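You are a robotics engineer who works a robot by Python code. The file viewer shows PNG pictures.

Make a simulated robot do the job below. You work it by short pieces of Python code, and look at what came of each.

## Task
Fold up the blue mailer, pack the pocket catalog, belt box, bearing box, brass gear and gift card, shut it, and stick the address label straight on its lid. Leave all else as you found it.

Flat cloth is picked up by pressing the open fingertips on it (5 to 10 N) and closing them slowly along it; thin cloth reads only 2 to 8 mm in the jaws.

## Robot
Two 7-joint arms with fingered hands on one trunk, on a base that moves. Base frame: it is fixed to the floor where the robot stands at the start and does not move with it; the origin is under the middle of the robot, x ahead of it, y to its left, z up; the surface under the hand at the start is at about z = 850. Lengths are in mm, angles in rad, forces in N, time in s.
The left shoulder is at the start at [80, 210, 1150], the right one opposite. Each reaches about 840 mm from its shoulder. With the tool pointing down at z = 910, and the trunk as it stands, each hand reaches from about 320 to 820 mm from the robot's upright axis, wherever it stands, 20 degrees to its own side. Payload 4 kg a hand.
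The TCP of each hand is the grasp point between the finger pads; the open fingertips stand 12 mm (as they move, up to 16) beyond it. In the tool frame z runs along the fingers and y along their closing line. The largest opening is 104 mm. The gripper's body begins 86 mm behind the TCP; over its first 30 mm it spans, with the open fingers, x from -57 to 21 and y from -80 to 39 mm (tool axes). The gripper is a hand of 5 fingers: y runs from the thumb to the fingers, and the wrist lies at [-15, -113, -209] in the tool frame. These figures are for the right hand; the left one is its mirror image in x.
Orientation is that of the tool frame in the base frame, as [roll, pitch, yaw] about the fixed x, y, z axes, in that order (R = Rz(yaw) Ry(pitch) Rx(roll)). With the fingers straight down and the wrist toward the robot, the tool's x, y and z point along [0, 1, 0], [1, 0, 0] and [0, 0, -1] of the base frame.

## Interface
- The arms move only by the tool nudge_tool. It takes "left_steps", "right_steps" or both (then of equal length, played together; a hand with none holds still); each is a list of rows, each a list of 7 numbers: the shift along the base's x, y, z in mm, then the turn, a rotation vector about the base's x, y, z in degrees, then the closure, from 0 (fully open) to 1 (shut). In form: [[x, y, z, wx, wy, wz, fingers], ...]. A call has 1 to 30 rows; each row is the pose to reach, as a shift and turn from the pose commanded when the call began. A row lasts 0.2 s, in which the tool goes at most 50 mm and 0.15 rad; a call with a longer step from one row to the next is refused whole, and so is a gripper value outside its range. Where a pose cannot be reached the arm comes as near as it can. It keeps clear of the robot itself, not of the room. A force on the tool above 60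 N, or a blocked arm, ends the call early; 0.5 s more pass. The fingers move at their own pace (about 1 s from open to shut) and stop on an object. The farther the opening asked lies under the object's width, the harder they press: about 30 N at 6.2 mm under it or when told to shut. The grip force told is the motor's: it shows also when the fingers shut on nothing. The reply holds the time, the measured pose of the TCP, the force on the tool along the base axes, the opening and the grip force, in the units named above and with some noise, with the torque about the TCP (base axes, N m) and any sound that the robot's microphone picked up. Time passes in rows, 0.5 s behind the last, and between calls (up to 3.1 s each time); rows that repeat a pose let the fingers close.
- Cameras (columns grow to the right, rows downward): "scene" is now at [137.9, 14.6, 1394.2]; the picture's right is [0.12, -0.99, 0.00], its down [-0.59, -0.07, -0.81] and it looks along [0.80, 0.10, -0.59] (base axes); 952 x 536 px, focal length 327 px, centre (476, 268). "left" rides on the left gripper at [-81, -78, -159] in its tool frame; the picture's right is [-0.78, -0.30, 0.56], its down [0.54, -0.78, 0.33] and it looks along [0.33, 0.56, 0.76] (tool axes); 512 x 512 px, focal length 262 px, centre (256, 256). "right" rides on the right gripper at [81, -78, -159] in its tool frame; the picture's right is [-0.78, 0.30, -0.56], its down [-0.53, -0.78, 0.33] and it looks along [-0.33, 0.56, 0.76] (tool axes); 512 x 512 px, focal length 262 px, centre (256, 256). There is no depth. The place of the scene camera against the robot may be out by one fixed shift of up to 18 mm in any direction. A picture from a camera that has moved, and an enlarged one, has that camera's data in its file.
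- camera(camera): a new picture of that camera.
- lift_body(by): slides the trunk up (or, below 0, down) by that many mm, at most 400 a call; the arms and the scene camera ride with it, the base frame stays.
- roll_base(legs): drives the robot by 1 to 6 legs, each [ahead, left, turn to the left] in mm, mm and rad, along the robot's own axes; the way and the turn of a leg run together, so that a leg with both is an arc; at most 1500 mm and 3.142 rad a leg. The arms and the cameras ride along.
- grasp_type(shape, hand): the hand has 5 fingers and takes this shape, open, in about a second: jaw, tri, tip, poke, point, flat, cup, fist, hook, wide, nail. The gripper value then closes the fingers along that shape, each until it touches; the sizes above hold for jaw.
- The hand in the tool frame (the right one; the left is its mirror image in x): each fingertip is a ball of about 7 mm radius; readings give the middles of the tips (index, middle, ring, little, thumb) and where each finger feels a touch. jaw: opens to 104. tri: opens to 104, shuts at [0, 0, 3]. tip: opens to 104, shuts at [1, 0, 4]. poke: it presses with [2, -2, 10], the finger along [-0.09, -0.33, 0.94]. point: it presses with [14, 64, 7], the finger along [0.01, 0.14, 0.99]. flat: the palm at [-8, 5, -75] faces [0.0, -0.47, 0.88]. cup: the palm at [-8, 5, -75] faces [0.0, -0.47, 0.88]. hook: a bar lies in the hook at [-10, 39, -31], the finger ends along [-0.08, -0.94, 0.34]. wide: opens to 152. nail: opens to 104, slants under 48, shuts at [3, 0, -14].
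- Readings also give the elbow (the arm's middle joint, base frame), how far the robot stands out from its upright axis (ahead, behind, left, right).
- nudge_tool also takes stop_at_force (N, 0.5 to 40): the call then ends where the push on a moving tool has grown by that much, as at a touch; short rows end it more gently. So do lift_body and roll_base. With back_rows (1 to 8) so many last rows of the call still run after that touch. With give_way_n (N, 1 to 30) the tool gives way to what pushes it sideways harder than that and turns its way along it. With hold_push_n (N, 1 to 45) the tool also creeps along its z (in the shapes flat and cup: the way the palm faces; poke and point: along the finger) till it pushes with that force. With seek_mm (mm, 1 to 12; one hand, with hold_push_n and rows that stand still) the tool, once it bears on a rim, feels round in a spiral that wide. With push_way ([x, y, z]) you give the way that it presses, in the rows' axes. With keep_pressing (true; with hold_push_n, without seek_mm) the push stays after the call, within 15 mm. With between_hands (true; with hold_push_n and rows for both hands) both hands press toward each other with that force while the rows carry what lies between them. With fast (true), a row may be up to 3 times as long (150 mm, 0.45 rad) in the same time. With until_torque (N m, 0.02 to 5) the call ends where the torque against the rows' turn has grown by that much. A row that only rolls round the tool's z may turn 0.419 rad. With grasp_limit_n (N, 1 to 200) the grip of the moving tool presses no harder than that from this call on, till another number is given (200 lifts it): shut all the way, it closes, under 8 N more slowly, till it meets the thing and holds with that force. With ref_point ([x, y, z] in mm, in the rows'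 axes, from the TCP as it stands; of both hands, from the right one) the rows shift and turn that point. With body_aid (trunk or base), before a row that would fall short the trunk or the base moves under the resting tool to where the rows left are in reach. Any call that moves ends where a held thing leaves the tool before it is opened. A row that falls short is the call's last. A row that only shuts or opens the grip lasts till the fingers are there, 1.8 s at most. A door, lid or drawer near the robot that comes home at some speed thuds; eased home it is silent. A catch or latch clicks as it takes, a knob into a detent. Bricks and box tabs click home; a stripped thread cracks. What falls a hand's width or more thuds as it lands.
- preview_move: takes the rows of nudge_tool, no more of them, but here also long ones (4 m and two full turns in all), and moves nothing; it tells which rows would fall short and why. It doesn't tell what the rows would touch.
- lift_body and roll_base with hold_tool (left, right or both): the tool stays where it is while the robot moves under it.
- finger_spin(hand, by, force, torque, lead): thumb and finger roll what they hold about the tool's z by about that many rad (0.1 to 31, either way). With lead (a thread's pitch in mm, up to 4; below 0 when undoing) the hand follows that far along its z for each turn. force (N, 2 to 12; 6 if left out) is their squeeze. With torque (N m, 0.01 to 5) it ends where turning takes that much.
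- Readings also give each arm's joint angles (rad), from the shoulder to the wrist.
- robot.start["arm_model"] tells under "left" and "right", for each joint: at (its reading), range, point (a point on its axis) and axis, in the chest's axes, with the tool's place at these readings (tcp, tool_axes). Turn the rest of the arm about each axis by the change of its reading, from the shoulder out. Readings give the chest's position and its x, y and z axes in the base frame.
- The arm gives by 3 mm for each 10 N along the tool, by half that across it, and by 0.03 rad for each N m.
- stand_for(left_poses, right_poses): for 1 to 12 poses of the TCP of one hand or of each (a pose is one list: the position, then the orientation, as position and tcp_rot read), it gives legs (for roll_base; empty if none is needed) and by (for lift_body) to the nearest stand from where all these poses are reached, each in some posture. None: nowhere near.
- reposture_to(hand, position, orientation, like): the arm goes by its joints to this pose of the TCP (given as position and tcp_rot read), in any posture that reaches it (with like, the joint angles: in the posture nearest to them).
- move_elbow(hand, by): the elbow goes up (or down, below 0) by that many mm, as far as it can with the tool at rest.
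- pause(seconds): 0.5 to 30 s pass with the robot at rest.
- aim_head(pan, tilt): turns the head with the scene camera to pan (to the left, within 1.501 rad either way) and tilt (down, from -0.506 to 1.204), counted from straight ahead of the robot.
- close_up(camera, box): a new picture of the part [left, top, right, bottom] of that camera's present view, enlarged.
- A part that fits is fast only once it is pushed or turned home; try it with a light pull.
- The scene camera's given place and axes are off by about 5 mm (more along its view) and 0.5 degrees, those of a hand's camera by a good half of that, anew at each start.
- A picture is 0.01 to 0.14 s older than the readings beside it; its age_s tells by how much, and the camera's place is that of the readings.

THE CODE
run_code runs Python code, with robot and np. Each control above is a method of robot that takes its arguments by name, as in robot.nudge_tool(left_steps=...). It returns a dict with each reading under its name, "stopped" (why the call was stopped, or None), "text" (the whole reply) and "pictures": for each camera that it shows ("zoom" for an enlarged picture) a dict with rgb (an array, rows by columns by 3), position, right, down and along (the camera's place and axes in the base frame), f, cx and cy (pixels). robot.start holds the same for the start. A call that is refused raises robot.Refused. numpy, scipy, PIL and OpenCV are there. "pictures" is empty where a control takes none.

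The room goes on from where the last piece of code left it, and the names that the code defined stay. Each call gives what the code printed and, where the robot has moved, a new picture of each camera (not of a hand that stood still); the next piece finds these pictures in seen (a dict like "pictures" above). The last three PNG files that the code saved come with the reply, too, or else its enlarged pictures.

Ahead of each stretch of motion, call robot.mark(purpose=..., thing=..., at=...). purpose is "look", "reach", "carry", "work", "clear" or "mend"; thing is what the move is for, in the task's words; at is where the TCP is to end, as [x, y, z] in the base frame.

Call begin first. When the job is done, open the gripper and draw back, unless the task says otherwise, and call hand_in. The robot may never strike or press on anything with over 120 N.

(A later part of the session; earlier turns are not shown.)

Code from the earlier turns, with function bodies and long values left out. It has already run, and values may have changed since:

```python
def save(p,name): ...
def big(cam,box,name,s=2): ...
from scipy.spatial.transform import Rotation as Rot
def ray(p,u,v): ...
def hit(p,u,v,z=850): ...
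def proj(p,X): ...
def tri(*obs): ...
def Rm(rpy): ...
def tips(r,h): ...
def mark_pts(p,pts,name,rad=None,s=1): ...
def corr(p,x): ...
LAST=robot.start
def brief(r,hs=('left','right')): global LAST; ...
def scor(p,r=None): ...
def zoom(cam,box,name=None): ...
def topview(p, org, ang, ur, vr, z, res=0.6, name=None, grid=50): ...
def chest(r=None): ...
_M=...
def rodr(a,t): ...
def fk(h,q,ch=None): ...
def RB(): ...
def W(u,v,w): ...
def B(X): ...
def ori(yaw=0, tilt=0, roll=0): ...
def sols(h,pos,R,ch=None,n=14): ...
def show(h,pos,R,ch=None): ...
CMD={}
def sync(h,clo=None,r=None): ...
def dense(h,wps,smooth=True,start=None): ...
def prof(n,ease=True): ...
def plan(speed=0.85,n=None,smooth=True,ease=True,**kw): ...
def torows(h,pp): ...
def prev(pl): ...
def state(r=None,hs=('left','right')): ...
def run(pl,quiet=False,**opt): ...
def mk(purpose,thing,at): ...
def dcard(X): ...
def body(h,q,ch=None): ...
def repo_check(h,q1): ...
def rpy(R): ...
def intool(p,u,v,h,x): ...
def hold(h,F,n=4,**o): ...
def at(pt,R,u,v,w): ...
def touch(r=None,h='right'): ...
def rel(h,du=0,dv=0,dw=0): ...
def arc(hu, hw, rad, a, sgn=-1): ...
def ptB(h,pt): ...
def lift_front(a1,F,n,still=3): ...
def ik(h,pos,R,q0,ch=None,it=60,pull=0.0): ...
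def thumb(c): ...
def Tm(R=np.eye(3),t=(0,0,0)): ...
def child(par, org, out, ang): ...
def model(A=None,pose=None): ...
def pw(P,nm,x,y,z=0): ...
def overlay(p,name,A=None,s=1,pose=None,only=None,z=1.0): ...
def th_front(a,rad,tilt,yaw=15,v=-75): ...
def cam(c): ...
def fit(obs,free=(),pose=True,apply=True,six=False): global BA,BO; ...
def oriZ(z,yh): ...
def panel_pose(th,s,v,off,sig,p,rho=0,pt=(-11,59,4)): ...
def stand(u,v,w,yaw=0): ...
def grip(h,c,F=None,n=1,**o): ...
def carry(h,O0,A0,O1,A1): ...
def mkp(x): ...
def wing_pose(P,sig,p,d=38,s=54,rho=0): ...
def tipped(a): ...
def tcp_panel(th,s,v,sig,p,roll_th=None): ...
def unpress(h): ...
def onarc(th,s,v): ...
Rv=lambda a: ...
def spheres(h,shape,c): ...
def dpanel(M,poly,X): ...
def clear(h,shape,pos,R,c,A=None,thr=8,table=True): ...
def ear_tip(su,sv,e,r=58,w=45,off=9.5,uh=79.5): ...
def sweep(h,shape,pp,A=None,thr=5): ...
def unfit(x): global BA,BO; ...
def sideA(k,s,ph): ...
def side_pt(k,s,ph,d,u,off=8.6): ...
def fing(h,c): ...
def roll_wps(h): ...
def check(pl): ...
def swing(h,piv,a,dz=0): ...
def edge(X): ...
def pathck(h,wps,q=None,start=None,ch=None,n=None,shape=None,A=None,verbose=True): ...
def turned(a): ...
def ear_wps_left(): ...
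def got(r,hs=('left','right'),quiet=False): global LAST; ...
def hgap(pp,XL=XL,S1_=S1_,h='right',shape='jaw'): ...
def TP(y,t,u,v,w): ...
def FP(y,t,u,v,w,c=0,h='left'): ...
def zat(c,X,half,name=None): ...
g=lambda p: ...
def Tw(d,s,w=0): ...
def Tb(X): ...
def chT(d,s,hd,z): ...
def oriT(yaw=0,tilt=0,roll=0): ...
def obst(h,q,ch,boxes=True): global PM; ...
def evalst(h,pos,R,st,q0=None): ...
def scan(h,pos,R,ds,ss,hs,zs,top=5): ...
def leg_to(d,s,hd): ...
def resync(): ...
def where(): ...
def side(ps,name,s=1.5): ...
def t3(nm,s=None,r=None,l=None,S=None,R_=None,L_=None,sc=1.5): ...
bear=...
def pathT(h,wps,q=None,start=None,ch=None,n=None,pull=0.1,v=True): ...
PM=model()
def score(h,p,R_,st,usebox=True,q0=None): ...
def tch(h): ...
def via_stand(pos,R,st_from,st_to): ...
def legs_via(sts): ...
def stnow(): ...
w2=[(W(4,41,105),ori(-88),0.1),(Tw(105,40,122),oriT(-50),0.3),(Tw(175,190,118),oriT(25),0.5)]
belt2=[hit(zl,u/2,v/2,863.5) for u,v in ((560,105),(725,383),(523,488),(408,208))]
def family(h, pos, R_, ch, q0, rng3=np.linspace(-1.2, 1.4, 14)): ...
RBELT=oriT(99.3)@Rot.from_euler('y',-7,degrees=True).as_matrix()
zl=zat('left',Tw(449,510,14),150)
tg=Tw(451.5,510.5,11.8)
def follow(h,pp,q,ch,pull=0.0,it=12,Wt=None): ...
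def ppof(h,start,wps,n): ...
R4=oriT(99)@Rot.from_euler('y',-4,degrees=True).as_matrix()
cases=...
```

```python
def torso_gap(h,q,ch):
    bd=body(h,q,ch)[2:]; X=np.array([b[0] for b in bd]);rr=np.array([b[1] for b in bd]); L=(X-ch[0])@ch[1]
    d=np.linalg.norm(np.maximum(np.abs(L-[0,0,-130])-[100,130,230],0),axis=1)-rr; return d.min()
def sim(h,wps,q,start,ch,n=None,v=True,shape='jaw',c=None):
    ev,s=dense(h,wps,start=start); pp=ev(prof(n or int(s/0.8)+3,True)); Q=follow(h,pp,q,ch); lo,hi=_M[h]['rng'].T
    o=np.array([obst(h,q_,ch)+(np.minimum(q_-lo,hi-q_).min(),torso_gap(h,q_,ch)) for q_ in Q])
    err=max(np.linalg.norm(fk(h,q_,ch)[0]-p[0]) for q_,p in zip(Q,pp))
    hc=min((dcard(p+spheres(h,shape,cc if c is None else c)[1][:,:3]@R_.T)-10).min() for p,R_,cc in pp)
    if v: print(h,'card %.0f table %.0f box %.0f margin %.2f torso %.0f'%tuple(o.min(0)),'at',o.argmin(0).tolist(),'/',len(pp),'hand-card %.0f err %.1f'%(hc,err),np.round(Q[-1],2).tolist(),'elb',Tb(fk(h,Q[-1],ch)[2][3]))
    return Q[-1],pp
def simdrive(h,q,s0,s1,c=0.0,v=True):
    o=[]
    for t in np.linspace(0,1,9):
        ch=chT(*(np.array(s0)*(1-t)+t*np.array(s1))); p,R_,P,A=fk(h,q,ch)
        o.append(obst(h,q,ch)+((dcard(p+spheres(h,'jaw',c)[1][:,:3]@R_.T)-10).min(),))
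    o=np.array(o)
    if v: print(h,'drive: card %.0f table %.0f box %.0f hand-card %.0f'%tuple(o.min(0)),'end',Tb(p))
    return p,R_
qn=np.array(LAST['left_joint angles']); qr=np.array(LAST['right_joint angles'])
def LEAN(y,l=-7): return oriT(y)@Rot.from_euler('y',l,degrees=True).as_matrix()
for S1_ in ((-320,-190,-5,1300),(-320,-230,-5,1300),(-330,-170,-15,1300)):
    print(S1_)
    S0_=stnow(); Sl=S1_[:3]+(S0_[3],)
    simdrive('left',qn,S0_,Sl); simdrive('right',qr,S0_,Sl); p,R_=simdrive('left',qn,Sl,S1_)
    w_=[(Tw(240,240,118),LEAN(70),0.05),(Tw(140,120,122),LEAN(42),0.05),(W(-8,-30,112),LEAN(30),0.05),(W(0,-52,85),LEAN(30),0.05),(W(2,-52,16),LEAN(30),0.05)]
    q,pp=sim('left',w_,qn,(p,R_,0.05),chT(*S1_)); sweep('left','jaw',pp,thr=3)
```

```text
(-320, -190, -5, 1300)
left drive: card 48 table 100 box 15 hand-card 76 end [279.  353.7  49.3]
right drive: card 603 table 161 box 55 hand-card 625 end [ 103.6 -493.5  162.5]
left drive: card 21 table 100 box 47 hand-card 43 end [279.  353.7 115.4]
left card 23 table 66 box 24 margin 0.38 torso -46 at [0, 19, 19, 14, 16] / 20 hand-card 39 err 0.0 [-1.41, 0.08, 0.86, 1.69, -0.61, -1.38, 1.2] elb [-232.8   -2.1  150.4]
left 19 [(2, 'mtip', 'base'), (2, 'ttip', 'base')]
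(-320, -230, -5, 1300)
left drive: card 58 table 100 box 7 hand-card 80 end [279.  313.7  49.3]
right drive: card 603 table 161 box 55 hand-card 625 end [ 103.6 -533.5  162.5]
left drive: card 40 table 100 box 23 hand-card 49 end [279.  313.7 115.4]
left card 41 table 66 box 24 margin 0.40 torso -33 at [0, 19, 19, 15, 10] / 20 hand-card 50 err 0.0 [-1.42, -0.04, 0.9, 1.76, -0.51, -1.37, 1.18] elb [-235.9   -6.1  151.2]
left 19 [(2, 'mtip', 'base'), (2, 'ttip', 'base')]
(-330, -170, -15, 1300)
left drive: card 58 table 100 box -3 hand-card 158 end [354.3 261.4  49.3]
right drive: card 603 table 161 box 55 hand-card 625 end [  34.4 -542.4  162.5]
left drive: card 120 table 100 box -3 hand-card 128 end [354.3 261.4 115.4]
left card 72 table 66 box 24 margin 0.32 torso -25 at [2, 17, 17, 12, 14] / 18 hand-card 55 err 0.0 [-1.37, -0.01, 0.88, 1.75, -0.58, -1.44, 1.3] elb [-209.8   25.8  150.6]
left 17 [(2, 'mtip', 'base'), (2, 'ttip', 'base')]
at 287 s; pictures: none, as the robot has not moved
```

```python
def jpath(h,q0,q1,ch,c=0.05,v=True,n=13):
    o=[];T_=[]
    for t in np.linspace(0,1,n):
        q=q0+(q1-q0)*t; p,R_,P,A=fk(h,q,ch); X=p+spheres(h,'jaw',c)[1][:,:3]@R_.T
        hb=min(dpanel(M,poly,X).min() for nm,(M,poly) in PM.items())-10
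        o.append(obst(h,q,ch)+((dcard(X)-10).min(),hb,X[:,2].min()-860,torso_gap(h,q,ch),-np.degrees(np.arccos(-R_[2,2]))));T_.append(Tb(p).round().tolist())
    o=np.array(o)
    if v: print('  joint path: card %.0f table %.0f box %.0f hand-card %.0f hand-box %.0f low %.0f torso %.0f tilt %.0f'%tuple(o.min(0)),T_[::3])
    return o.min(0)
S1_=(-325,-185,-4,1290); Sl=S1_[:3]+(stnow()[3],)
simdrive('left',qn,stnow(),Sl)
for chs in (Sl,S1_):
  ch=chT(*chs); print(chs)
  for tg,y in ((Tw(150,160,125),40),(Tw(110,20,130),32)):
    f=family('left',tg,LEAN(y),ch,np.array([0,0.3,0,1.8,-0.3,-1.6,0.8]),np.linspace(-0.8,0.4,4))
    for o in f:
        print(Tb(tg),np.round(o[0],2).tolist(),round(o[1],2)); jpath('left',qn,o[0],ch)
        w_=([(W(-8,-30,112),LEAN(30),0.05)])+[(W(0,-52,85),LEAN(30),0.05),(W(2,-52,16),LEAN(30),0.05)]
        sim('left',w_,o[0],(tg,LEAN(y),0.05),ch)
```

```text
left drive: card 31 table 100 box 18 hand-card 63 end [264.4 369.1  49.3]
(-325, -185, -4, 1233.9)
[150. 160. 125.] [1.1, 0.5, -0.8, 2.01, 0.14, -1.73, 0.63] 0.27
  joint path: card -42 table 100 box 62 hand-card -10 hand-box 84 low 35 torso 69 tilt -17 [[264.0, 369.0, 49.0], [200.0, 442.0, 124.0], [185.0, 420.0, 169.0], [185.0, 318.0, 162.0], [150.0, 160.0, 125.0]]
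left card 160 table 66 box 24 margin 0.00 torso 43 at [0, 11, 11, 5, 11] / 12 hand-card 124 err 9.0 [0.33, 0.34, -1.15, 1.8, -0.31, -1.72, 1.39] elb [-141.6   59.4   99.6]
[150. 160. 125.] [0.77, 0.4, -0.4, 2.01, -0.0, -1.75, 0.46] 0.26
  joint path: card -41 table 95 box 62 hand-card -10 hand-box 84 low 35 torso 54 tilt -11 [[264.0, 369.0, 49.0], [201.0, 414.0, 93.0], [181.0, 388.0, 126.0], [177.0, 298.0, 134.0], [150.0, 160.0, 125.0]]
left card 160 table 66 box 24 margin 0.00 torso 32 at [0, 11, 11, 7, 11] / 12 hand-card 124 err 1.0 [0.11, 0.24, -0.85, 1.8, -0.42, -1.68, 1.27] elb [-168.4   34.9   90.3]
[150. 160. 125.] [0.43, 0.38, 0.0, 2.01, -0.11, -1.74, 0.32] 0.27
  joint path: card -39 table 87 box 51 hand-card -9 hand-box 84 low 35 torso 40 tilt -8 [[264.0, 369.0, 49.0], [209.0, 384.0, 70.0], [187.0, 352.0, 96.0], [177.0, 274.0, 115.0], [150.0, 160.0, 125.0]]
left card 160 table 66 box 24 margin 0.05 torso 9 at [0, 11, 11, 7, 11] / 12 hand-card 124 err 0.0 [-0.22, 0.19, -0.46, 1.8, -0.49, -1.64, 1.19] elb [-187.3   15.2   86.6]
[150. 160. 125.] [0.09, 0.4, 0.4, 2.01, -0.21, -1.72, 0.19] 0.29
  joint path: card -9 table 85 box 42 hand-card 1 hand-box 84 low 33 torso 26 tilt -8 [[264.0, 369.0, 49.0], [218.0, 354.0, 54.0], [194.0, 313.0, 73.0], [178.0, 248.0, 99.0], [150.0, 160.0, 125.0]]
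left card 160 table 66 box 24 margin 0.10 torso -9 at [0, 11, 11, 7, 11] / 12 hand-card 124 err 0.0 [-0.59, 0.17, -0.04, 1.8, -0.55, -1.61, 1.13] elb [-201.5   -1.2   85.5]
[110.  20. 130.] [0.69, 0.32, -0.8, 2.24, -0.14, -1.91, 0.74] 0.09
  joint path: card -38 table 92 box 11 hand-card -9 hand-box 24 low 35 torso 49 tilt -17 [[264.0, 369.0, 49.0], [208.0, 404.0, 121.0], [204.0, 337.0, 162.0], [191.0, 193.0, 153.0], [110.0, 20.0, 130.0]]
left card 294 table 66 box 24 margin 0.00 torso 36 at [2, 8, 8, 2, 8] / 9 hand-card 264 err 7.1 [0.2, 0.27, -0.97, 1.8, -0.38, -1.7, 1.31] elb [-159.8   43.2   92.8]
[110.  20. 130.] [0.33, 0.25, -0.4, 2.24, -0.24, -1.89, 0.61] 0.12
  joint path: card -26 table 86 box 9 hand-card -9 hand-box 21 low 35 torso 34 tilt -12 [[264.0, 369.0, 49.0], [214.0, 376.0, 94.0], [204.0, 306.0, 129.0], [186.0, 174.0, 135.0], [110.0, 20.0, 130.0]]
left card 299 table 66 box 24 margin 0.01 torso 19 at [0, 8, 8, 3, 8] / 9 hand-card 264 err 0.0 [-0.05, 0.21, -0.65, 1.8, -0.46, -1.66, 1.23] elb [-179.    24.1   87.9]
[110.  20. 130.] [-0.04, 0.23, 0.0, 2.24, -0.31, -1.87, 0.52] 0.14
  joint path: card 4 table 84 box 9 hand-card 9 hand-box 15 low 35 torso 20 tilt -8 [[264.0, 369.0, 49.0], [222.0, 344.0, 73.0], [207.0, 269.0, 102.0], [182.0, 151.0, 120.0], [110.0, 20.0, 130.0]]
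left card 299 table 66 box 24 margin 0.06 torso 0 at [0, 8, 8, 3, 8] / 9 hand-card 264 err 0.0 [-0.39, 0.18, -0.26, 1.8, -0.52, -1.63, 1.16] elb [-194.6    7.    85.8]
[110.  20. 130.] [-0.4, 0.25, 0.4, 2.24, -0.38, -1.84, 0.43] 0.17
  joint path: card 30 table 87 box -5 hand-card 38 hand-box 12 low 34 torso -5 tilt -7 [[264.0, 369.0, 49.0], [231.0, 311.0, 55.0], [209.0, 230.0, 77.0], [177.0, 127.0, 104.0], [110.0, 20.0, 130.0]]
left card 299 table 66 box 24 margin 0.12 torso -22 at [0, 8, 8, 3, 5] / 9 hand-card 264 err 0.0 [-0.76, 0.17, 0.16, 1.8, -0.58, -1.59, 1.11] elb [-207.5   -8.5   85.6]
(-325, -185, -4, 1290)
[150. 160. 125.] [1.12, 0.3, -0.8, 1.95, 0.02, -1.54, 0.54] 0.47
  joint path: card -37 table 151 box 62 hand-card -10 hand-box 84 low 91 torso 54 tilt -15 [[264.0, 369.0, 105.0], [188.0, 448.0, 155.0], [164.0, 430.0, 176.0], [166.0, 330.0, 153.0], [150.0, 160.0, 125.0]]
left card 160 table 66 box 24 margin 0.18 torso 37 at [0, 11, 11, 7, 11] / 12 hand-card 124 err 0.0 [0.41, 0.23, -1.21, 1.68, -0.4, -1.53, 1.41] elb [-175.4   56.   147. ]
[150. 160. 125.] [0.79, 0.24, -0.4, 1.95, -0.05, -1.53, 0.43] 0.47
  joint path: card -42 table 141 box 62 hand-card -10 hand-box 84 low 91 torso 41 tilt -10 [[264.0, 369.0, 105.0], [196.0, 418.0, 129.0], [171.0, 396.0, 144.0], [167.0, 306.0, 136.0], [150.0, 160.0, 125.0]]
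left card 160 table 66 box 24 margin 0.22 torso 17 at [0, 11, 11, 7, 11] / 12 hand-card 124 err 0.0 [0.17, 0.15, -0.88, 1.68, -0.48, -1.49, 1.33] elb [-196.5   36.1  142.1]
[150. 160. 125.] [0.43, 0.22, 0.0, 1.95, -0.11, -1.53, 0.35] 0.48
  joint path: card -40 table 136 box 62 hand-card -10 hand-box 84 low 90 torso 32 tilt -7 [[264.0, 369.0, 105.0], [207.0, 386.0, 108.0], [182.0, 357.0, 117.0], [172.0, 279.0, 122.0], [150.0, 160.0, 125.0]]
left card 160 table 66 box 24 margin 0.25 torso 3 at [0, 11, 11, 7, 11] / 12 hand-card 124 err 0.0 [-0.17, 0.11, -0.49, 1.68, -0.52, -1.47, 1.28] elb [-208.9   22.9  140.5]
[150. 160. 125.] [0.08, 0.24, 0.4, 1.95, -0.16, -1.52, 0.26] 0.49
  joint path: card -19 table 134 box 62 hand-card -9 hand-box 84 low 73 torso 20 tilt -7 [[264.0, 369.0, 105.0], [218.0, 353.0, 90.0], [193.0, 315.0, 93.0], [176.0, 250.0, 106.0], [150.0, 160.0, 125.0]]
left card 160 table 66 box 24 margin 0.29 torso -8 at [0, 11, 11, 7, 10] / 12 hand-card 124 err 0.0 [-0.54, 0.1, -0.09, 1.68, -0.56, -1.45, 1.24] elb [-217.5   13.   140.1]
[110.  20. 130.] [0.74, 0.06, -0.8, 2.17, -0.27, -1.63, 0.64] 0.38
  joint path: card -41 table 139 box 20 hand-card -10 hand-box 26 low 91 torso 27 tilt -17 [[264.0, 369.0, 105.0], [192.0, 416.0, 148.0], [179.0, 357.0, 163.0], [169.0, 214.0, 138.0], [110.0, 20.0, 130.0]]
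left card 299 table 66 box 24 margin 0.19 torso 26 at [0, 8, 8, 4, 0] / 9 hand-card 264 err 0.0 [0.32, 0.19, -1.07, 1.68, -0.44, -1.51, 1.37] elb [-186.2   46.1  144.2]
[110.  20. 130.] [0.36, 0.05, -0.4, 2.17, -0.29, -1.62, 0.62] 0.38
  joint path: card -40 table 135 box 14 hand-card -10 hand-box 26 low 91 torso 21 tilt -13 [[264.0, 369.0, 105.0], [207.0, 382.0, 127.0], [193.0, 319.0, 142.0], [177.0, 188.0, 134.0], [110.0, 20.0, 130.0]]
left card 299 table 66 box 24 margin 0.23 torso 9 at [0, 8, 8, 4, 8] / 9 hand-card 264 err 0.0 [0.0, 0.13, -0.69, 1.68, -0.5, -1.48, 1.3] elb [-203.4   28.8  141.1]
[110.  20. 130.] [-0.04, 0.04, 0.0, 2.17, -0.3, -1.62, 0.6] 0.39
  joint path: card -12 table 134 box 10 hand-card -5 hand-box 17 low 88 torso 15 tilt -9 [[264.0, 369.0, 105.0], [220.0, 347.0, 106.0], [204.0, 276.0, 118.0], [180.0, 160.0, 124.0], [110.0, 20.0, 130.0]]
left card 299 table 66 box 24 margin 0.26 torso -3 at [0, 8, 8, 4, 8] / 9 hand-card 264 err 0.0 [-0.36, 0.11, -0.28, 1.68, -0.54, -1.46, 1.26] elb [-213.6   17.6  140.2]
[110.  20. 130.] [-0.43, 0.05, 0.4, 2.17, -0.31, -1.61, 0.58] 0.39
  joint path: card 8 table 136 box -4 hand-card 24 hand-box 12 low 72 torso -3 tilt -7 [[264.0, 369.0, 105.0], [230.0, 309.0, 86.0], [207.0, 231.0, 91.0], [176.0, 130.0, 108.0], [110.0, 20.0, 130.0]]
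left card 299 table 66 box 24 margin 0.30 torso -15 at [0, 8, 8, 3, 6] / 9 hand-card 264 err 0.0 [-0.74, 0.1, 0.13, 1.68, -0.57, -1.43, 1.22] elb [-221.5    8.1  140.1]
at 287 s; pictures: none, as the robot has not moved
```

```python
def arc(s0,s1,t):
    th=np.radians(s1[2]-s0[2]); D=np.array(s1[:2])-np.array(s0[:2])
    V_=lambda a:np.eye(2) if abs(a)<1e-5 else np.array([[np.sin(a),-(1-np.cos(a))],[1-np.cos(a),np.sin(a)]])/a
    P=np.array(s0[:2])+t*V_(th*t)@np.linalg.solve(V_(th),D); return (P[0],P[1],s0[2]+t*(s1[2]-s0[2]),s0[3]+t*(s1[3]-s0[3]))
def simdrive(h,q,s0,s1,c=0.0,v=True):
    o=[]
    for t in np.linspace(0,1,11):
        ch=chT(*arc(s0,s1,t)); p,R_,P,A=fk(h,q,ch); X=p+spheres(h,'jaw',c)[1][:,:3]@R_.T
        o.append(obst(h,q,ch)+((dcard(X)-10).min(),min(dpanel(M,poly,X).min() for nm,(M,poly) in PM.items())-10))
    o=np.array(o)
    if v: print(h,'drive: card %.0f table %.0f box %.0f hand-card %.0f hand-box %.0f'%tuple(o.min(0)),'end',Tb(p))
    return p,R_,o.min(0)
S0_=stnow(); out=[]
for d in (-400,-450):
  for s in (-130,-180,-230,-280):
    for hd in (-18,-14,-10,-6):
        p,R_,o=simdrive('left',qn,S0_,(d,s,hd,S0_[3]),v=False); out.append((min(o[0],o[2],o[3],o[4]),(d,s,hd),np.round(o).tolist(),Tb(p).tolist()))
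out.sort(key=lambda o:-o[0])
for o in out[:8]: print(o)
```

```text
(np.float64(22.971288645256124), (-450, -130, -14), [27.0, 100.0, 23.0, 36.0, 125.0], [226.7, 313.3, 49.3])
(np.float64(17.931807002946158), (-400, -130, -14), [58.0, 100.0, 18.0, 77.0, 128.0], [276.7, 313.3, 49.3])
(np.float64(17.543505350967692), (-400, -130, -10), [18.0, 100.0, 25.0, 46.0, 165.0], [244.1, 359.4, 49.3])
(np.float64(16.852692330767567), (-400, -180, -10), [43.0, 100.0, 17.0, 52.0, 118.0], [244.1, 309.4, 49.3])
(np.float64(16.378429820672494), (-400, -230, -6), [28.0, 100.0, 16.0, 23.0, 112.0], [208.4, 303.2, 49.3])
(np.float64(16.095778415522474), (-450, -130, -18), [58.0, 100.0, 16.0, 78.0, 85.0], [255.9, 265.0, 49.3])
(np.float64(15.708239731683804), (-450, -230, -10), [48.0, 100.0, 16.0, 30.0, 86.0], [194.1, 259.4, 49.3])
(np.float64(15.595923794429368), (-450, -180, -14), [58.0, 100.0, 16.0, 53.0, 83.0], [226.7, 263.3, 49.3])
at 287 s; pictures: none, as the robot has not moved
```

```python
z0=S0_[3]; out=[]
for fin in ((-440,-170,-14,z0),(-430,-200,-12,z0)):
  for md in (-220,-260):
    for ms in (-50,-75,-100):
      for mh in (-6,-9):
        mid=(md,ms,mh,z0); o=np.minimum(simdrive('left',qn,S0_,mid,v=False)[2],simdrive('left',qn,mid,fin,v=False)[2]); out.append((min(o[0],o[2],o[3],o[4]),mid,fin,np.round(o).tolist()))
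out.sort(key=lambda o:-o[0])
for o in out[:4]: print(o)
mid,fin=out[0][1:3]
p,R_,o=simdrive('left',qn,mid,fin); simdrive('right',qr,S0_,mid); simdrive('right',qr,mid,fin)
for v,y,wz in ((-52,30,16),(-50,15,16)):
    w_=[(Tw(190,215,90),LEAN(65),0.05),(Tw(120,100,120),LEAN((y+55)/2),0.05),(W(-10,v+30,112),LEAN(y),0.05),(W(-2,v,85),LEAN(y),0.05),(W(0,v,wz),LEAN(y),0.05)]
    q,pp=sim('left',w_,qn,(p,R_,0.05),chT(*fin)); sweep('left','jaw',pp,thr=6)
```

```text
(np.float64(30.987498014292044), (-220, -50, -6, 1233.9), (-440, -170, -14, 1233.9), [33.0, 100.0, 31.0, 58.0, 89.0])
(np.float64(30.987498014292044), (-260, -50, -9, 1233.9), (-440, -170, -14, 1233.9), [40.0, 100.0, 31.0, 58.0, 89.0])
(np.float64(26.658102639331815), (-260, -75, -6, 1233.9), (-440, -170, -14, 1233.9), [27.0, 100.0, 31.0, 58.0, 89.0])
(np.float64(25.41099132137238), (-220, -75, -6, 1233.9), (-440, -170, -14, 1233.9), [52.0, 100.0, 25.0, 58.0, 89.0])
left drive: card 33 table 100 box 31 hand-card 58 hand-box 89 end [236.7 273.3  49.3]
right drive: card 603 table 161 box 55 hand-card 625 hand-box 72 end [ 198.2 -360.8  162.5]
right drive: card 616 table 192 box 70 hand-card 638 hand-box 76 end [ -69.1 -536.   162.5]
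left card 61 table 66 box 23 margin 0.46 torso -38 at [1, 17, 17, 11, 17] / 18 hand-card 48 err 0.0 [-0.97, 0.52, 0.94, 1.57, -0.78, -1.31, 0.77] elb [-275.9 -122.3  117.8]
left 17 [(2, 'mtip', 'base'), (2, 'ttip', 'base'), (3, 'rtip', 'base'), (4, 'itip', 'base'), (4, 'mtip', 'TABLE')]
left card 62 table 66 box 25 margin 0.46 torso -36 at [0, 18, 18, 11, 18] / 19 hand-card 48 err 0.0 [-0.94, 0.46, 0.96, 1.63, -0.55, -1.25, 0.45] elb [-277.4 -106.9  110.3]
left 18 [(2, 'mtip', 'base'), (2, 'ttip', 'base'), (3, 'rtip', 'base'), (4, 'itip', 'base'), (4, 'mtip', 'TABLE')]
at 287 s; pictures: none, as the robot has not moved
```

```python
mid=(-240,-55,-8,z0); fin=(-440,-172,-14,z0)
simdrive('left',qn,S0_,mid); simdrive('left',qn,mid,fin)
r=got(robot.roll_base(legs=legs_via([mid[:3],fin[:3]])),quiet=True); resync(); where(); print(tch('left'))
qn=np.array(LAST['left_joint angles'])
y=22;v=-54
w_=[(Tw(188,210,92),LEAN(65),0.55),(Tw(120,100,120),LEAN(42),0.55),(W(-10,v+30,112),LEAN(y+2),0.55),(W(-3,v,88),LEAN(y),0.55)]
q,pp=sim('left',w_,qn,CMD['left'],chest(),c=0.05); sweep('left','jaw',[(a,b,0.05) for a,b,c in pp],thr=6)
pl=plan(left=w_,speed=0.75); print(robot.preview_move(left_steps=torows('left',pl['left']+[(W(0,v,60),LEAN(y),0.55),(W(0,v,16),LEAN(y),0.55)]))['text'][:300])
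```

```text
left drive: card 45 table 100 box 30 hand-card 137 hand-box 298 end [386.6 456.6  49.3]
left drive: card 45 table 100 box 29 hand-card 58 hand-box 88 end [236.7 271.3  49.3]
robot [-442.5 -165.5] -13.9 chest z 1232.4 [-609.0, 231.0] head [0.002, 0.949]
  left [234.  276.9  43.9] yaw 90 roll -7 tilt -0 elb [-56.5  -4.7 223.7] F [0.2 0.4 0.2] gap 92.5 grip 13.9 [0.23, 1.06, 0.88, 0.76, -1.25, -1.2, 1.16]
  right [ -70.9 -531.9  159.9] yaw -1 roll -0 tilt -0 elb [-426.3 -639.7  215.5] F [ 0.3 -0.9 -0.5] gap 0.0 grip 14.2 [1.29, 1.0, -1.24, 2.06, 0.95, -1.47, 0.28]
[[240.0, 324.0, 42.7], [224.3, 323.8, 37.5], [206.3, 325.2, 40.4], None, [234.6, 226.4, 41.1]]
left card 59 table 100 box 33 margin 0.47 torso -29 at [0, 0, 0, 11, 15] / 16 hand-card 48 err 0.0 [-0.91, 0.64, 0.89, 1.7, -0.75, -1.44, 0.48] elb [-258.6 -147.3  135.2]
every row is in reach
left fingertips at the last pose, as now bent (base frame): [[813.0, -493.0, 864.0], [806.0, -478.0, 861.0], [797.0, -463.0, 863.0], [784.0, -453.0, 875.0], [717.0, -544.0, 863.0]]
at 290 s; pictures: scene, right, left
```

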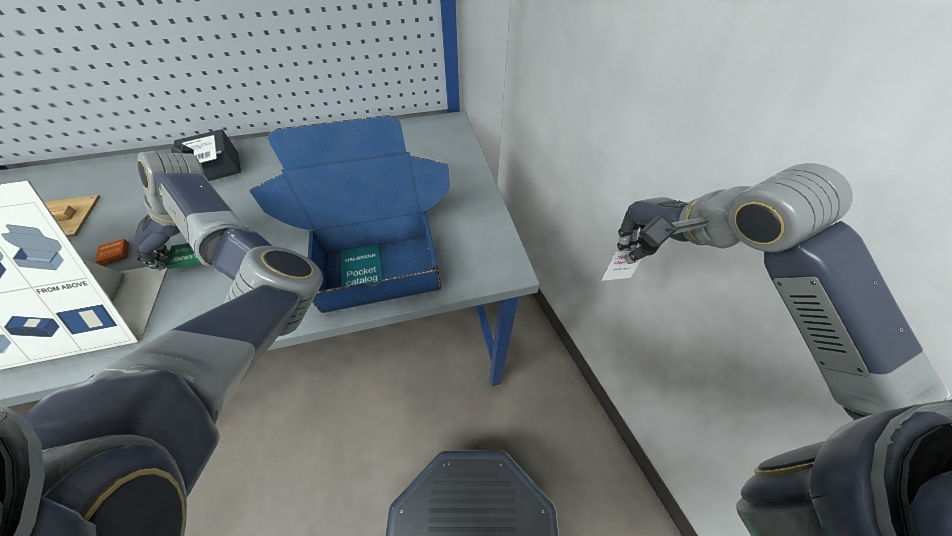

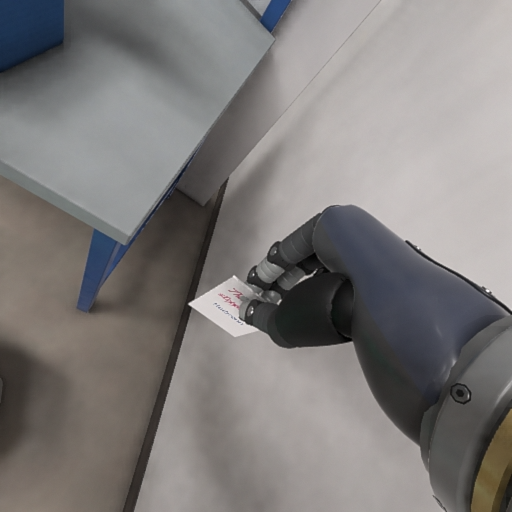

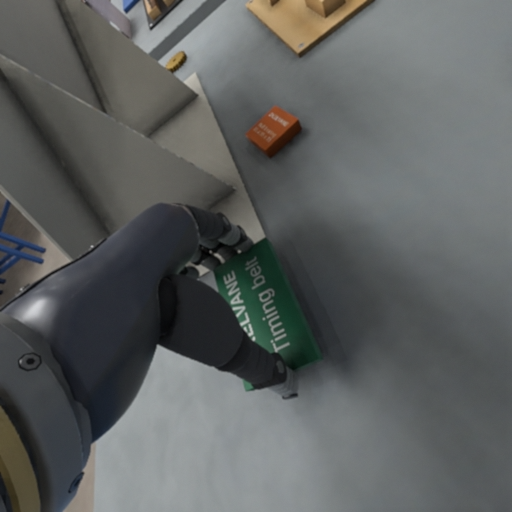

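```python
v=-57
w_=[(Tw(188,210,92),LEAN(65),0.55),(Tw(120,100,120),LEAN(42),0.55),(W(-10,v+30,114),LEAN(y+2),0.55),(W(-3,v,90),LEAN(y),0.55),(W(-1,v,45),LEAN(y),0.55)]
r=run(plan(left=w_,speed=0.75),quiet=True); state(hs=('left',))
Ln=cam('left'); overlay(Ln,'o2.png',s=2,only=('base','F','K','rL','rR'))
```

```text
L [ -1.1 -59.6  46.4] yaw 22 roll -7 tilt 0 F [-0.2  0.9 -0.3] gap 92.6 grip 13.9 elb [-390.7  -22.9  121.4] q [-0.92, 0.55, 0.88, 1.64, -0.69, -1.36, 0.58]
at 295 s; pictures: scene, left, o2.png
```

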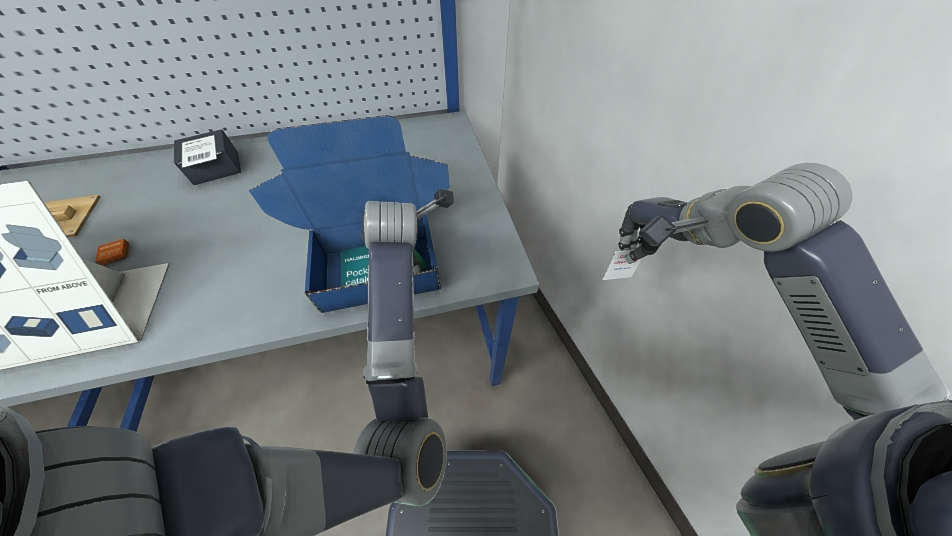

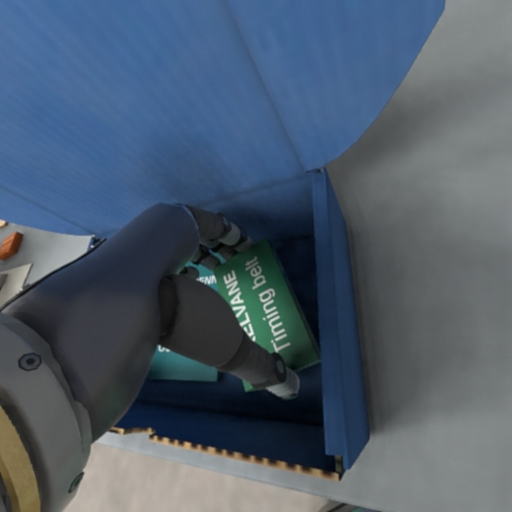

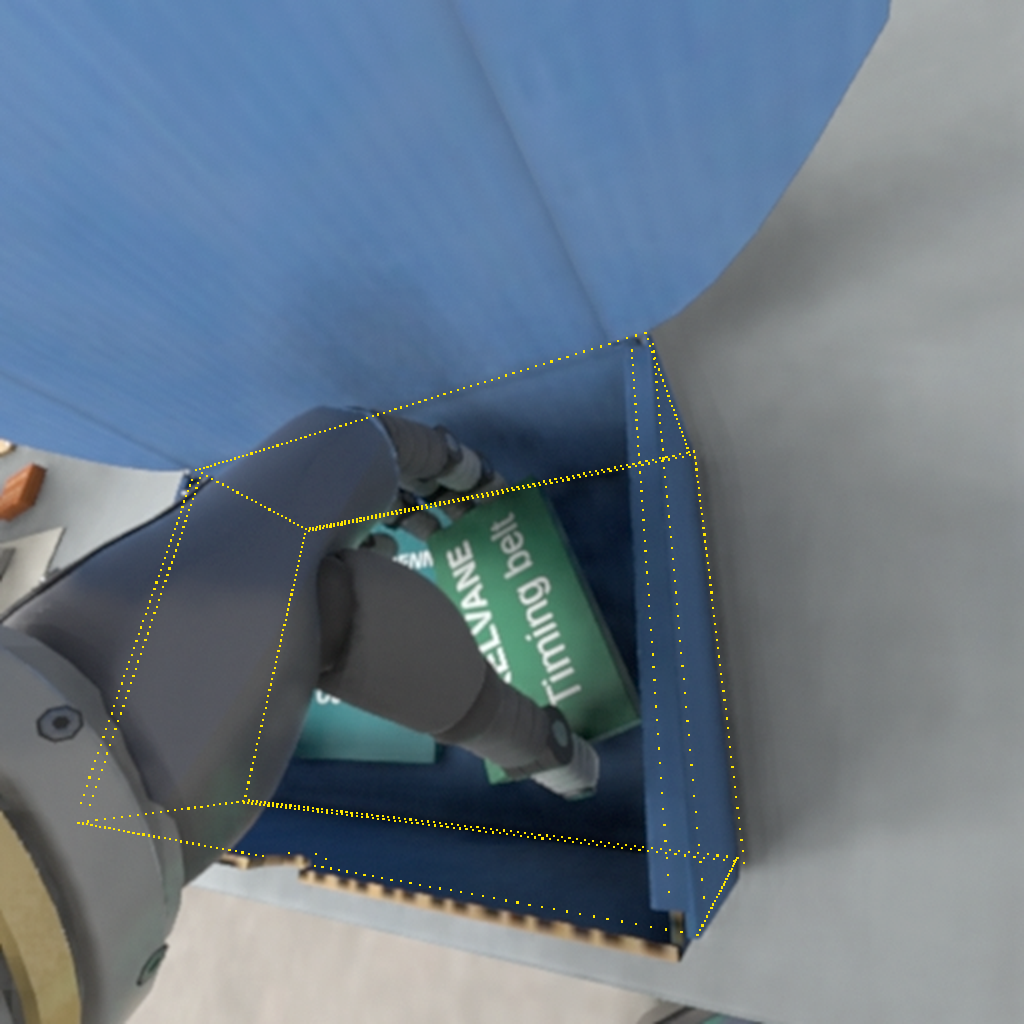

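```python
sync('left',0.55)
r=run(plan(left=[(W(0,-57,17),LEAN(y),0.55)],n=3),quiet=True); state(hs=('left',))
mk('clear','belt box',W(-5,-50,110))
r=grip('left',0.29,200,quiet=True); state(hs=('left',)); print(B(tips(LAST,'left')[0]),B(tips(LAST,'left')[4]))
# next trip: bearing box, by computation
qn=np.array(LAST['left_joint angles']); S0_=stnow(); z0=S0_[3]
RBEAR=oriT(103.5,8)
back=[(W(-2,-56,100),LEAN(y,-4),0.3),(W(-12,-15,118),LEAN(30,0),0.4),(Tw(120,100,120),oriT(48),0.5),(Tw(188,210,85),oriT(72,4),0.5)]
for endp,ye in ((Tw(215,250,65),88),(Tw(160,245,65),85)):
    wps=back[:-1]+([back[-1]] if Tb(endp)[0]>200 else [])+[(endp,oriT(ye,8),0.5)]
    q,pp=sim('left',wps,qn,CMD['left'],chest())
    for fin in ((-260,-55,-8,z0),(-240,-60,-8,z0),(-220,-40,-10,z0)):
        p,R_,o=simdrive('left',q,S0_,fin,c=0.5)
        sim('left',[(Tw(318,465,52),RBEAR,0.3),(Tw(310,480,13),RBEAR,0.3)],q,(p,R_,0.5),chT(*fin))
```

```text
L [ -0.7 -54.7  17.7] yaw 22 roll -7 tilt 0 F [ 1.1 -0.2  2.9] gap 92.3 grip 14.3 elb [-395.1   -9.4  113.8] q [-0.93, 0.49, 0.9, 1.6, -0.66, -1.29, 0.62]
  .. {'left_mean force': [0.17, 0.1, 0.53], 'right_mean force': [0.12, 0.04, -0.06]}
L [ -0.  -55.4  17. ] yaw 22 roll -7 tilt 0 F [-0.4 -0.5 -1. ] gap 106.2 grip 0.1 elb [-398.   -12.6  114.5] q [-0.93, 0.48, 0.9, 1.6, -0.66, -1.28, 0.63]
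[ 59.2 -38.6  15.8] [-58.2 -78.8  15.9]
left card 87 table 88 box -4 margin 0.41 torso -32 at [16, 0, 16, 4, 0] / 17 hand-card 60 err 0.0 [0.12, 1.03, 0.84, 0.83, -1.4, -1.29, 1.16] elb [-67.5 -32.3 218.4]
left drive: card 64 table 116 box -1 hand-card 56 hand-box 57 end [352.7 430.2  65.5]
left card 40 table 64 box 42 margin 0.68 torso 60 at [3, 4, 0, 4, 0] / 5 hand-card 115 err 0.0 [0.25, 0.98, 0.86, 0.72, -1.44, -1.25, 1.33] elb [ 93.2 151.7 206.3]
left drive: card 70 table 116 box -1 hand-card 58 hand-box 57 end [372.7 425.2  65.5]
left card 46 table 64 box 25 margin 0.69 torso 58 at [3, 4, 0, 2, 1] / 5 hand-card 115 err 0.0 [0.22, 0.93, 0.88, 0.84, -1.41, -1.24, 1.25] elb [104.7 138.4 194.9]
left drive: card 75 table 116 box -1 hand-card 58 hand-box 57 end [409.3 423.5  65.5]
left card 51 table 64 box 11 margin 0.67 torso 51 at [4, 5, 0, 3, 2] / 6 hand-card 115 err 0.0 [0.15, 0.85, 0.93, 1.03, -1.36, -1.26, 1.18] elb [114.2 129.9 176.4]
left card 84 table 88 box 12 margin 0.41 torso -32 at [16, 0, 14, 4, 0] / 17 hand-card 48 err 0.0 [-0.04, 0.87, 0.92, 1.19, -1.29, -1.28, 0.94] elb [-105.3  -62.4  181.6]
left drive: card 29 table 116 box 22 hand-card 22 hand-box 56 end [298.6 419.4  65.4]
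left card 39 table 64 box 44 margin 0.68 torso 46 at [0, 4, 0, 4, 0] / 5 hand-card 89 err 0.0 [0.24, 0.98, 0.87, 0.72, -1.45, -1.25, 1.32] elb [ 94.3 150.4 207.7]
left drive: card 37 table 116 box 21 hand-card 25 hand-box 56 end [318.6 414.4  65.4]
left card 47 table 64 box 26 margin 0.70 torso 45 at [4, 4, 0, 2, 0] / 5 hand-card 103 err 0.0 [0.21, 0.93, 0.9, 0.84, -1.42, -1.23, 1.25] elb [105.8 137.  196.3]
left drive: card 45 table 116 box 10 hand-card 29 hand-box 56 end [354.8 414.6  65.4]
left card 52 table 64 box 11 margin 0.69 torso 42 at [4, 5, 0, 3, 0] / 6 hand-card 115 err 0.0 [0.14, 0.85, 0.95, 1.03, -1.37, -1.25, 1.17] elb [115.5 128.4 178. ]
at 298 s; pictures: scene, left
```

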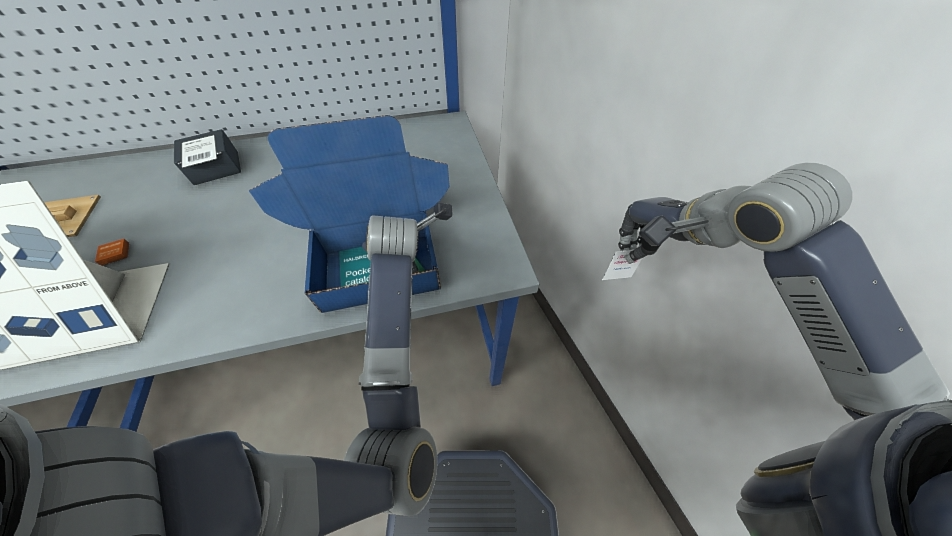

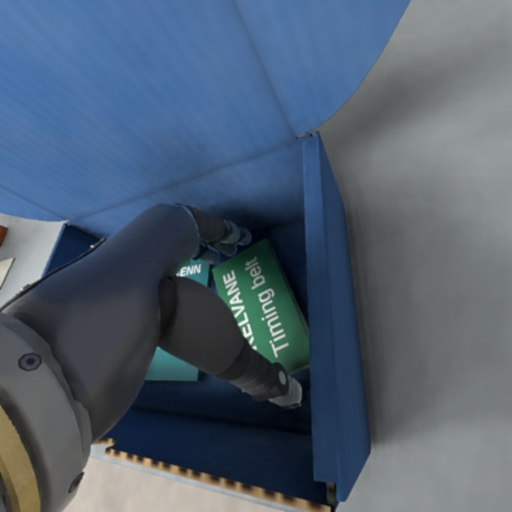

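```python
sync('left',0.29)
wps=[(W(-2,-56,100),LEAN(y,-4),0.3),(W(-12,-15,118),LEAN(30,0),0.4),(Tw(120,100,120),oriT(44),0.5),(Tw(185,215,92),oriT(66,3),0.5),(Tw(222,282,60),oriT(90,7),0.5)]
q,pp=sim('left',wps,qn,CMD['left'],chest(),c=0.25); sweep('left','jaw',[(a,b,0.0) for a,b,c in pp[1:]],thr=2)
fin=(-265,-62,-8,z0)
p,R_,o=simdrive('left',q,S0_,fin,c=0.25); simdrive('right',np.array(LAST['right_joint angles']),S0_,fin)
sim('left',[(Tw(314,474,45),RBEAR,0.5),(Tw(310,480,13),RBEAR,0.5)],q,(p,R_,0.5),chT(*fin),c=0.25)
if min(o[0],o[2],o[3],o[4])>22:
    mk('reach','bearing box',Tw(310,480,13))
    r=run(plan(left=wps,speed=0.8),quiet=True); where()
    q=np.array(LAST['left_joint angles']); p,R_,o=simdrive('left',q,stnow(),fin,c=0.25)
    if min(o[0],o[2],o[3],o[4])>22 and not r['stopped']:
        r=got(robot.roll_base(legs=legs_via([fin[:3]])),quiet=True); resync(); where()
        zl=zat('left',Tw(310,480,16),150); mark_pts(zl,bear,'a.png',s=2)
```

```text
left card 61 table 88 box 16 margin 0.41 torso -32 at [17, 0, 17, 4, 0] / 18 hand-card 41 err 0.0 [0.24, 1.09, 0.82, 0.68, -1.41, -1.27, 1.21] elb [-54.6  -2.9 233.2]
left drive: card 52 table 112 box 20 hand-card 42 hand-box 78 end [351.3 455.7  60.5]
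right drive: card 648 table 215 box 105 hand-card 670 hand-box 86 end [ 142.2 -386.9  161.6]
left card 37 table 64 box 58 margin 0.63 torso 68 at [2, 3, 0, 3, 1] / 4 hand-card 115 err 0.0 [0.29, 1.0, 0.84, 0.66, -1.44, -1.25, 1.35] elb [ 91.3 154.2 211.6]
at 298 s; pictures: none, as the robot has not moved
```

```python
wps=[(W(-2,-56,100),LEAN(y,-4),0.3),(W(-12,-15,118),LEAN(30,0),0.4),(Tw(120,100,120),oriT(44),0.5),(Tw(185,218,92),oriT(66,0),0.5),(Tw(228,282,56),oriT(90,0),0.5)]
q,pp=sim('left',wps,qn,CMD['left'],chest(),c=0.25)
p,R_,o=simdrive('left',q,S0_,fin,c=0.25)
if min(o[0],o[2],o[3],o[4])>25:
    mk('reach','bearing box',Tw(310,480,13))
    r=run(plan(left=wps,speed=0.8),quiet=True); where()
    q=np.array(LAST['left_joint angles']); p,R_,o=simdrive('left',q,stnow(),fin,c=0.25)
    if min(o[0],o[2],o[3],o[4])>22 and not r['stopped']:
        r=got(robot.roll_base(legs=legs_via([fin[:3]])),quiet=True); resync(); where()
        zl=zat('left',Tw(310,480,16),150); mark_pts(zl,bear,'a.png',s=2)
```

```text
left card 55 table 88 box 28 margin 0.41 torso -32 at [16, 0, 12, 4, 0] / 18 hand-card 44 err 0.0 [0.3, 1.15, 0.85, 0.59, -1.35, -1.28, 1.16] elb [-44.8  14.6 250.3]
left drive: card 34 table 110 box 47 hand-card 49 hand-box 105 end [357.3 456.4  56.5]
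robot [-442.4 -165.5] -13.9 chest z 1233.5 [-609.0, 231.0] head [0.002, 0.949]
  left [227.  282.5  55.4] yaw 90 roll 1 tilt -0 elb [-46.8  16.6 244.7] F [-0.4  0.5  0.4] gap 76.2 grip 0.0 [0.3, 1.14, 0.83, 0.63, -1.31, -1.3, 1.14]
  right [ -70.8 -531.6  159.3] yaw -1 roll -0 tilt -0 elb [-426.8 -636.8  212.1] F [ 0.5 -0.3 -0.6] gap 0.0 grip 13.9 [1.29, 1.0, -1.24, 2.06, 0.95, -1.48, 0.28]
left drive: card 33 table 112 box 49 hand-card 45 hand-box 107 end [353.1 455.7  58.7]
robot [-265.3  -70.1] -8.3 chest z 1233.6 [-608.0, 232.0] head [0.002, 0.949]
  left [353.5 446.8  54.1] yaw 95 roll 0 tilt -0 elb [109.9 153.2 242.3] F [ 0.3  0.2 -0.3] gap 76.2 grip 0.1 [0.29, 1.13, 0.83, 0.64, -1.31, -1.3, 1.13]
  right [ 138.8 -394.   160.5] yaw 5 roll -0 tilt -0 elb [-204.2 -536.6  210.7] F [-0.7  0.   0.8] gap 0.0 grip 14.0 [1.29, 1.0, -1.24, 2.06, 0.95, -1.48, 0.28]
at 304 s; pictures: scene, right, left, a.png
```

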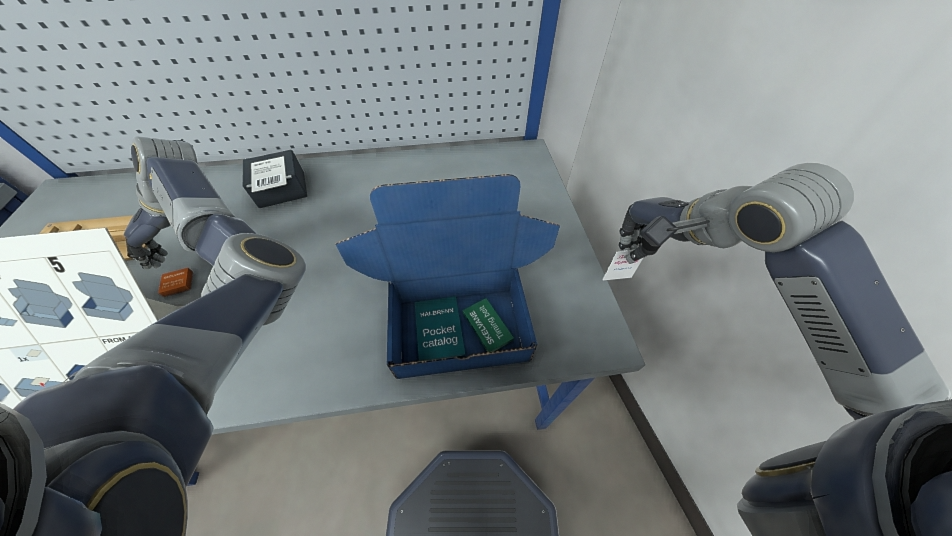

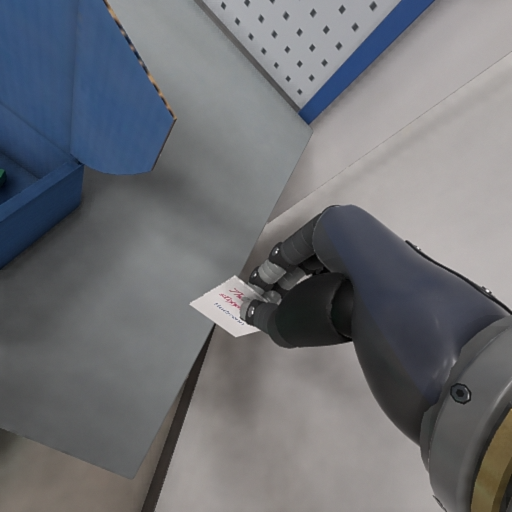

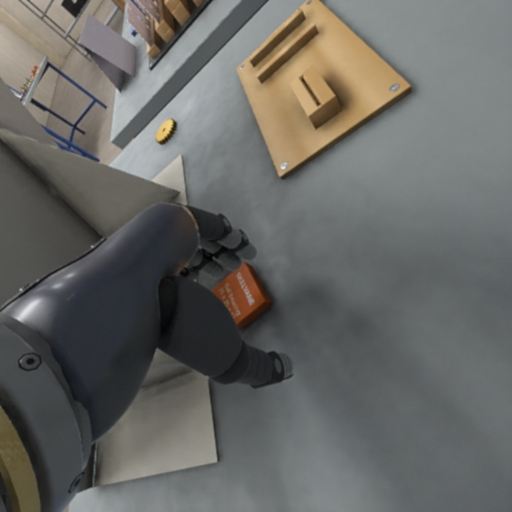

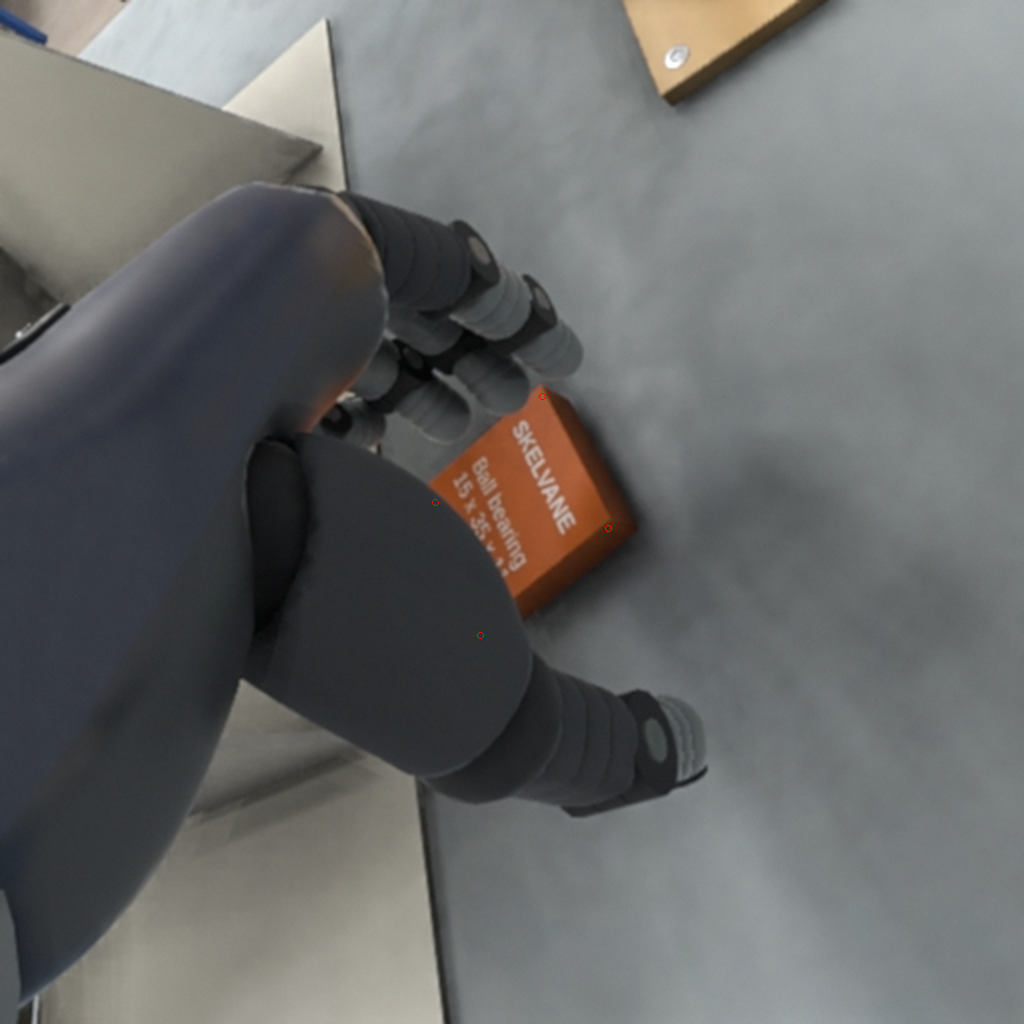

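```python
sync('left',0.5)
RBEAR=oriT(103.5,4)
qn=np.array(LAST['left_joint angles'])
w_=[(Tw(320,474,48),oriT(102,4),0.5),(Tw(312,481.5,36),RBEAR,0.52)]
q,pp=sim('left',w_+[(Tw(312,481.5,13),RBEAR,0.52)],qn,CMD['left'],chest(),c=0.25)
r=run(plan(left=w_,n=4),quiet=True); where(); print(np.round(obst('left',np.array(LAST['left_joint angles']),chest())))
zl=zat('left',Tw(310,480,16),110); mark_pts(zl,bear,'a.png',s=2); print(Tb(tips(LAST,'left')))
```

```text
left card 22 table 65 box 65 margin 0.58 torso 75 at [2, 4, 0, 4, 2] / 5 hand-card 109 err 0.0 [0.35, 1.04, 0.82, 0.62, -1.37, -1.26, 1.31] elb [ 93.7 164.6 219.6]
robot [-265.4  -70.1] -8.3 chest z 1233.6 [-608.0, 232.0] head [0.002, 0.949]
  left [312.1 482.2  35. ] yaw 104 roll -0 tilt 4 elb [ 94.6 161.7 221.8] F [-0.2 -0.3 -0.8] gap 72.6 grip 0.1 [0.33, 1.05, 0.81, 0.69, -1.34, -1.29, 1.24]
  right [ 138.7 -394.1  160.4] yaw 5 roll -0 tilt -0 elb [-204.2 -536.6  210.7] F [-0.6  0.6 -0.1] gap 0.0 grip 14.1 [1.29, 1.0, -1.24, 2.06, 0.95, -1.48, 0.28]
[19. 89. 74.]
[[308.  525.2  34.2]
 [290.8 521.6  34.2]
 [274.8 518.7  37.2]
 [261.4 513.6  50.4]
 [322.8 439.7  29.6]]
at 306 s; pictures: scene, left, a.png
```

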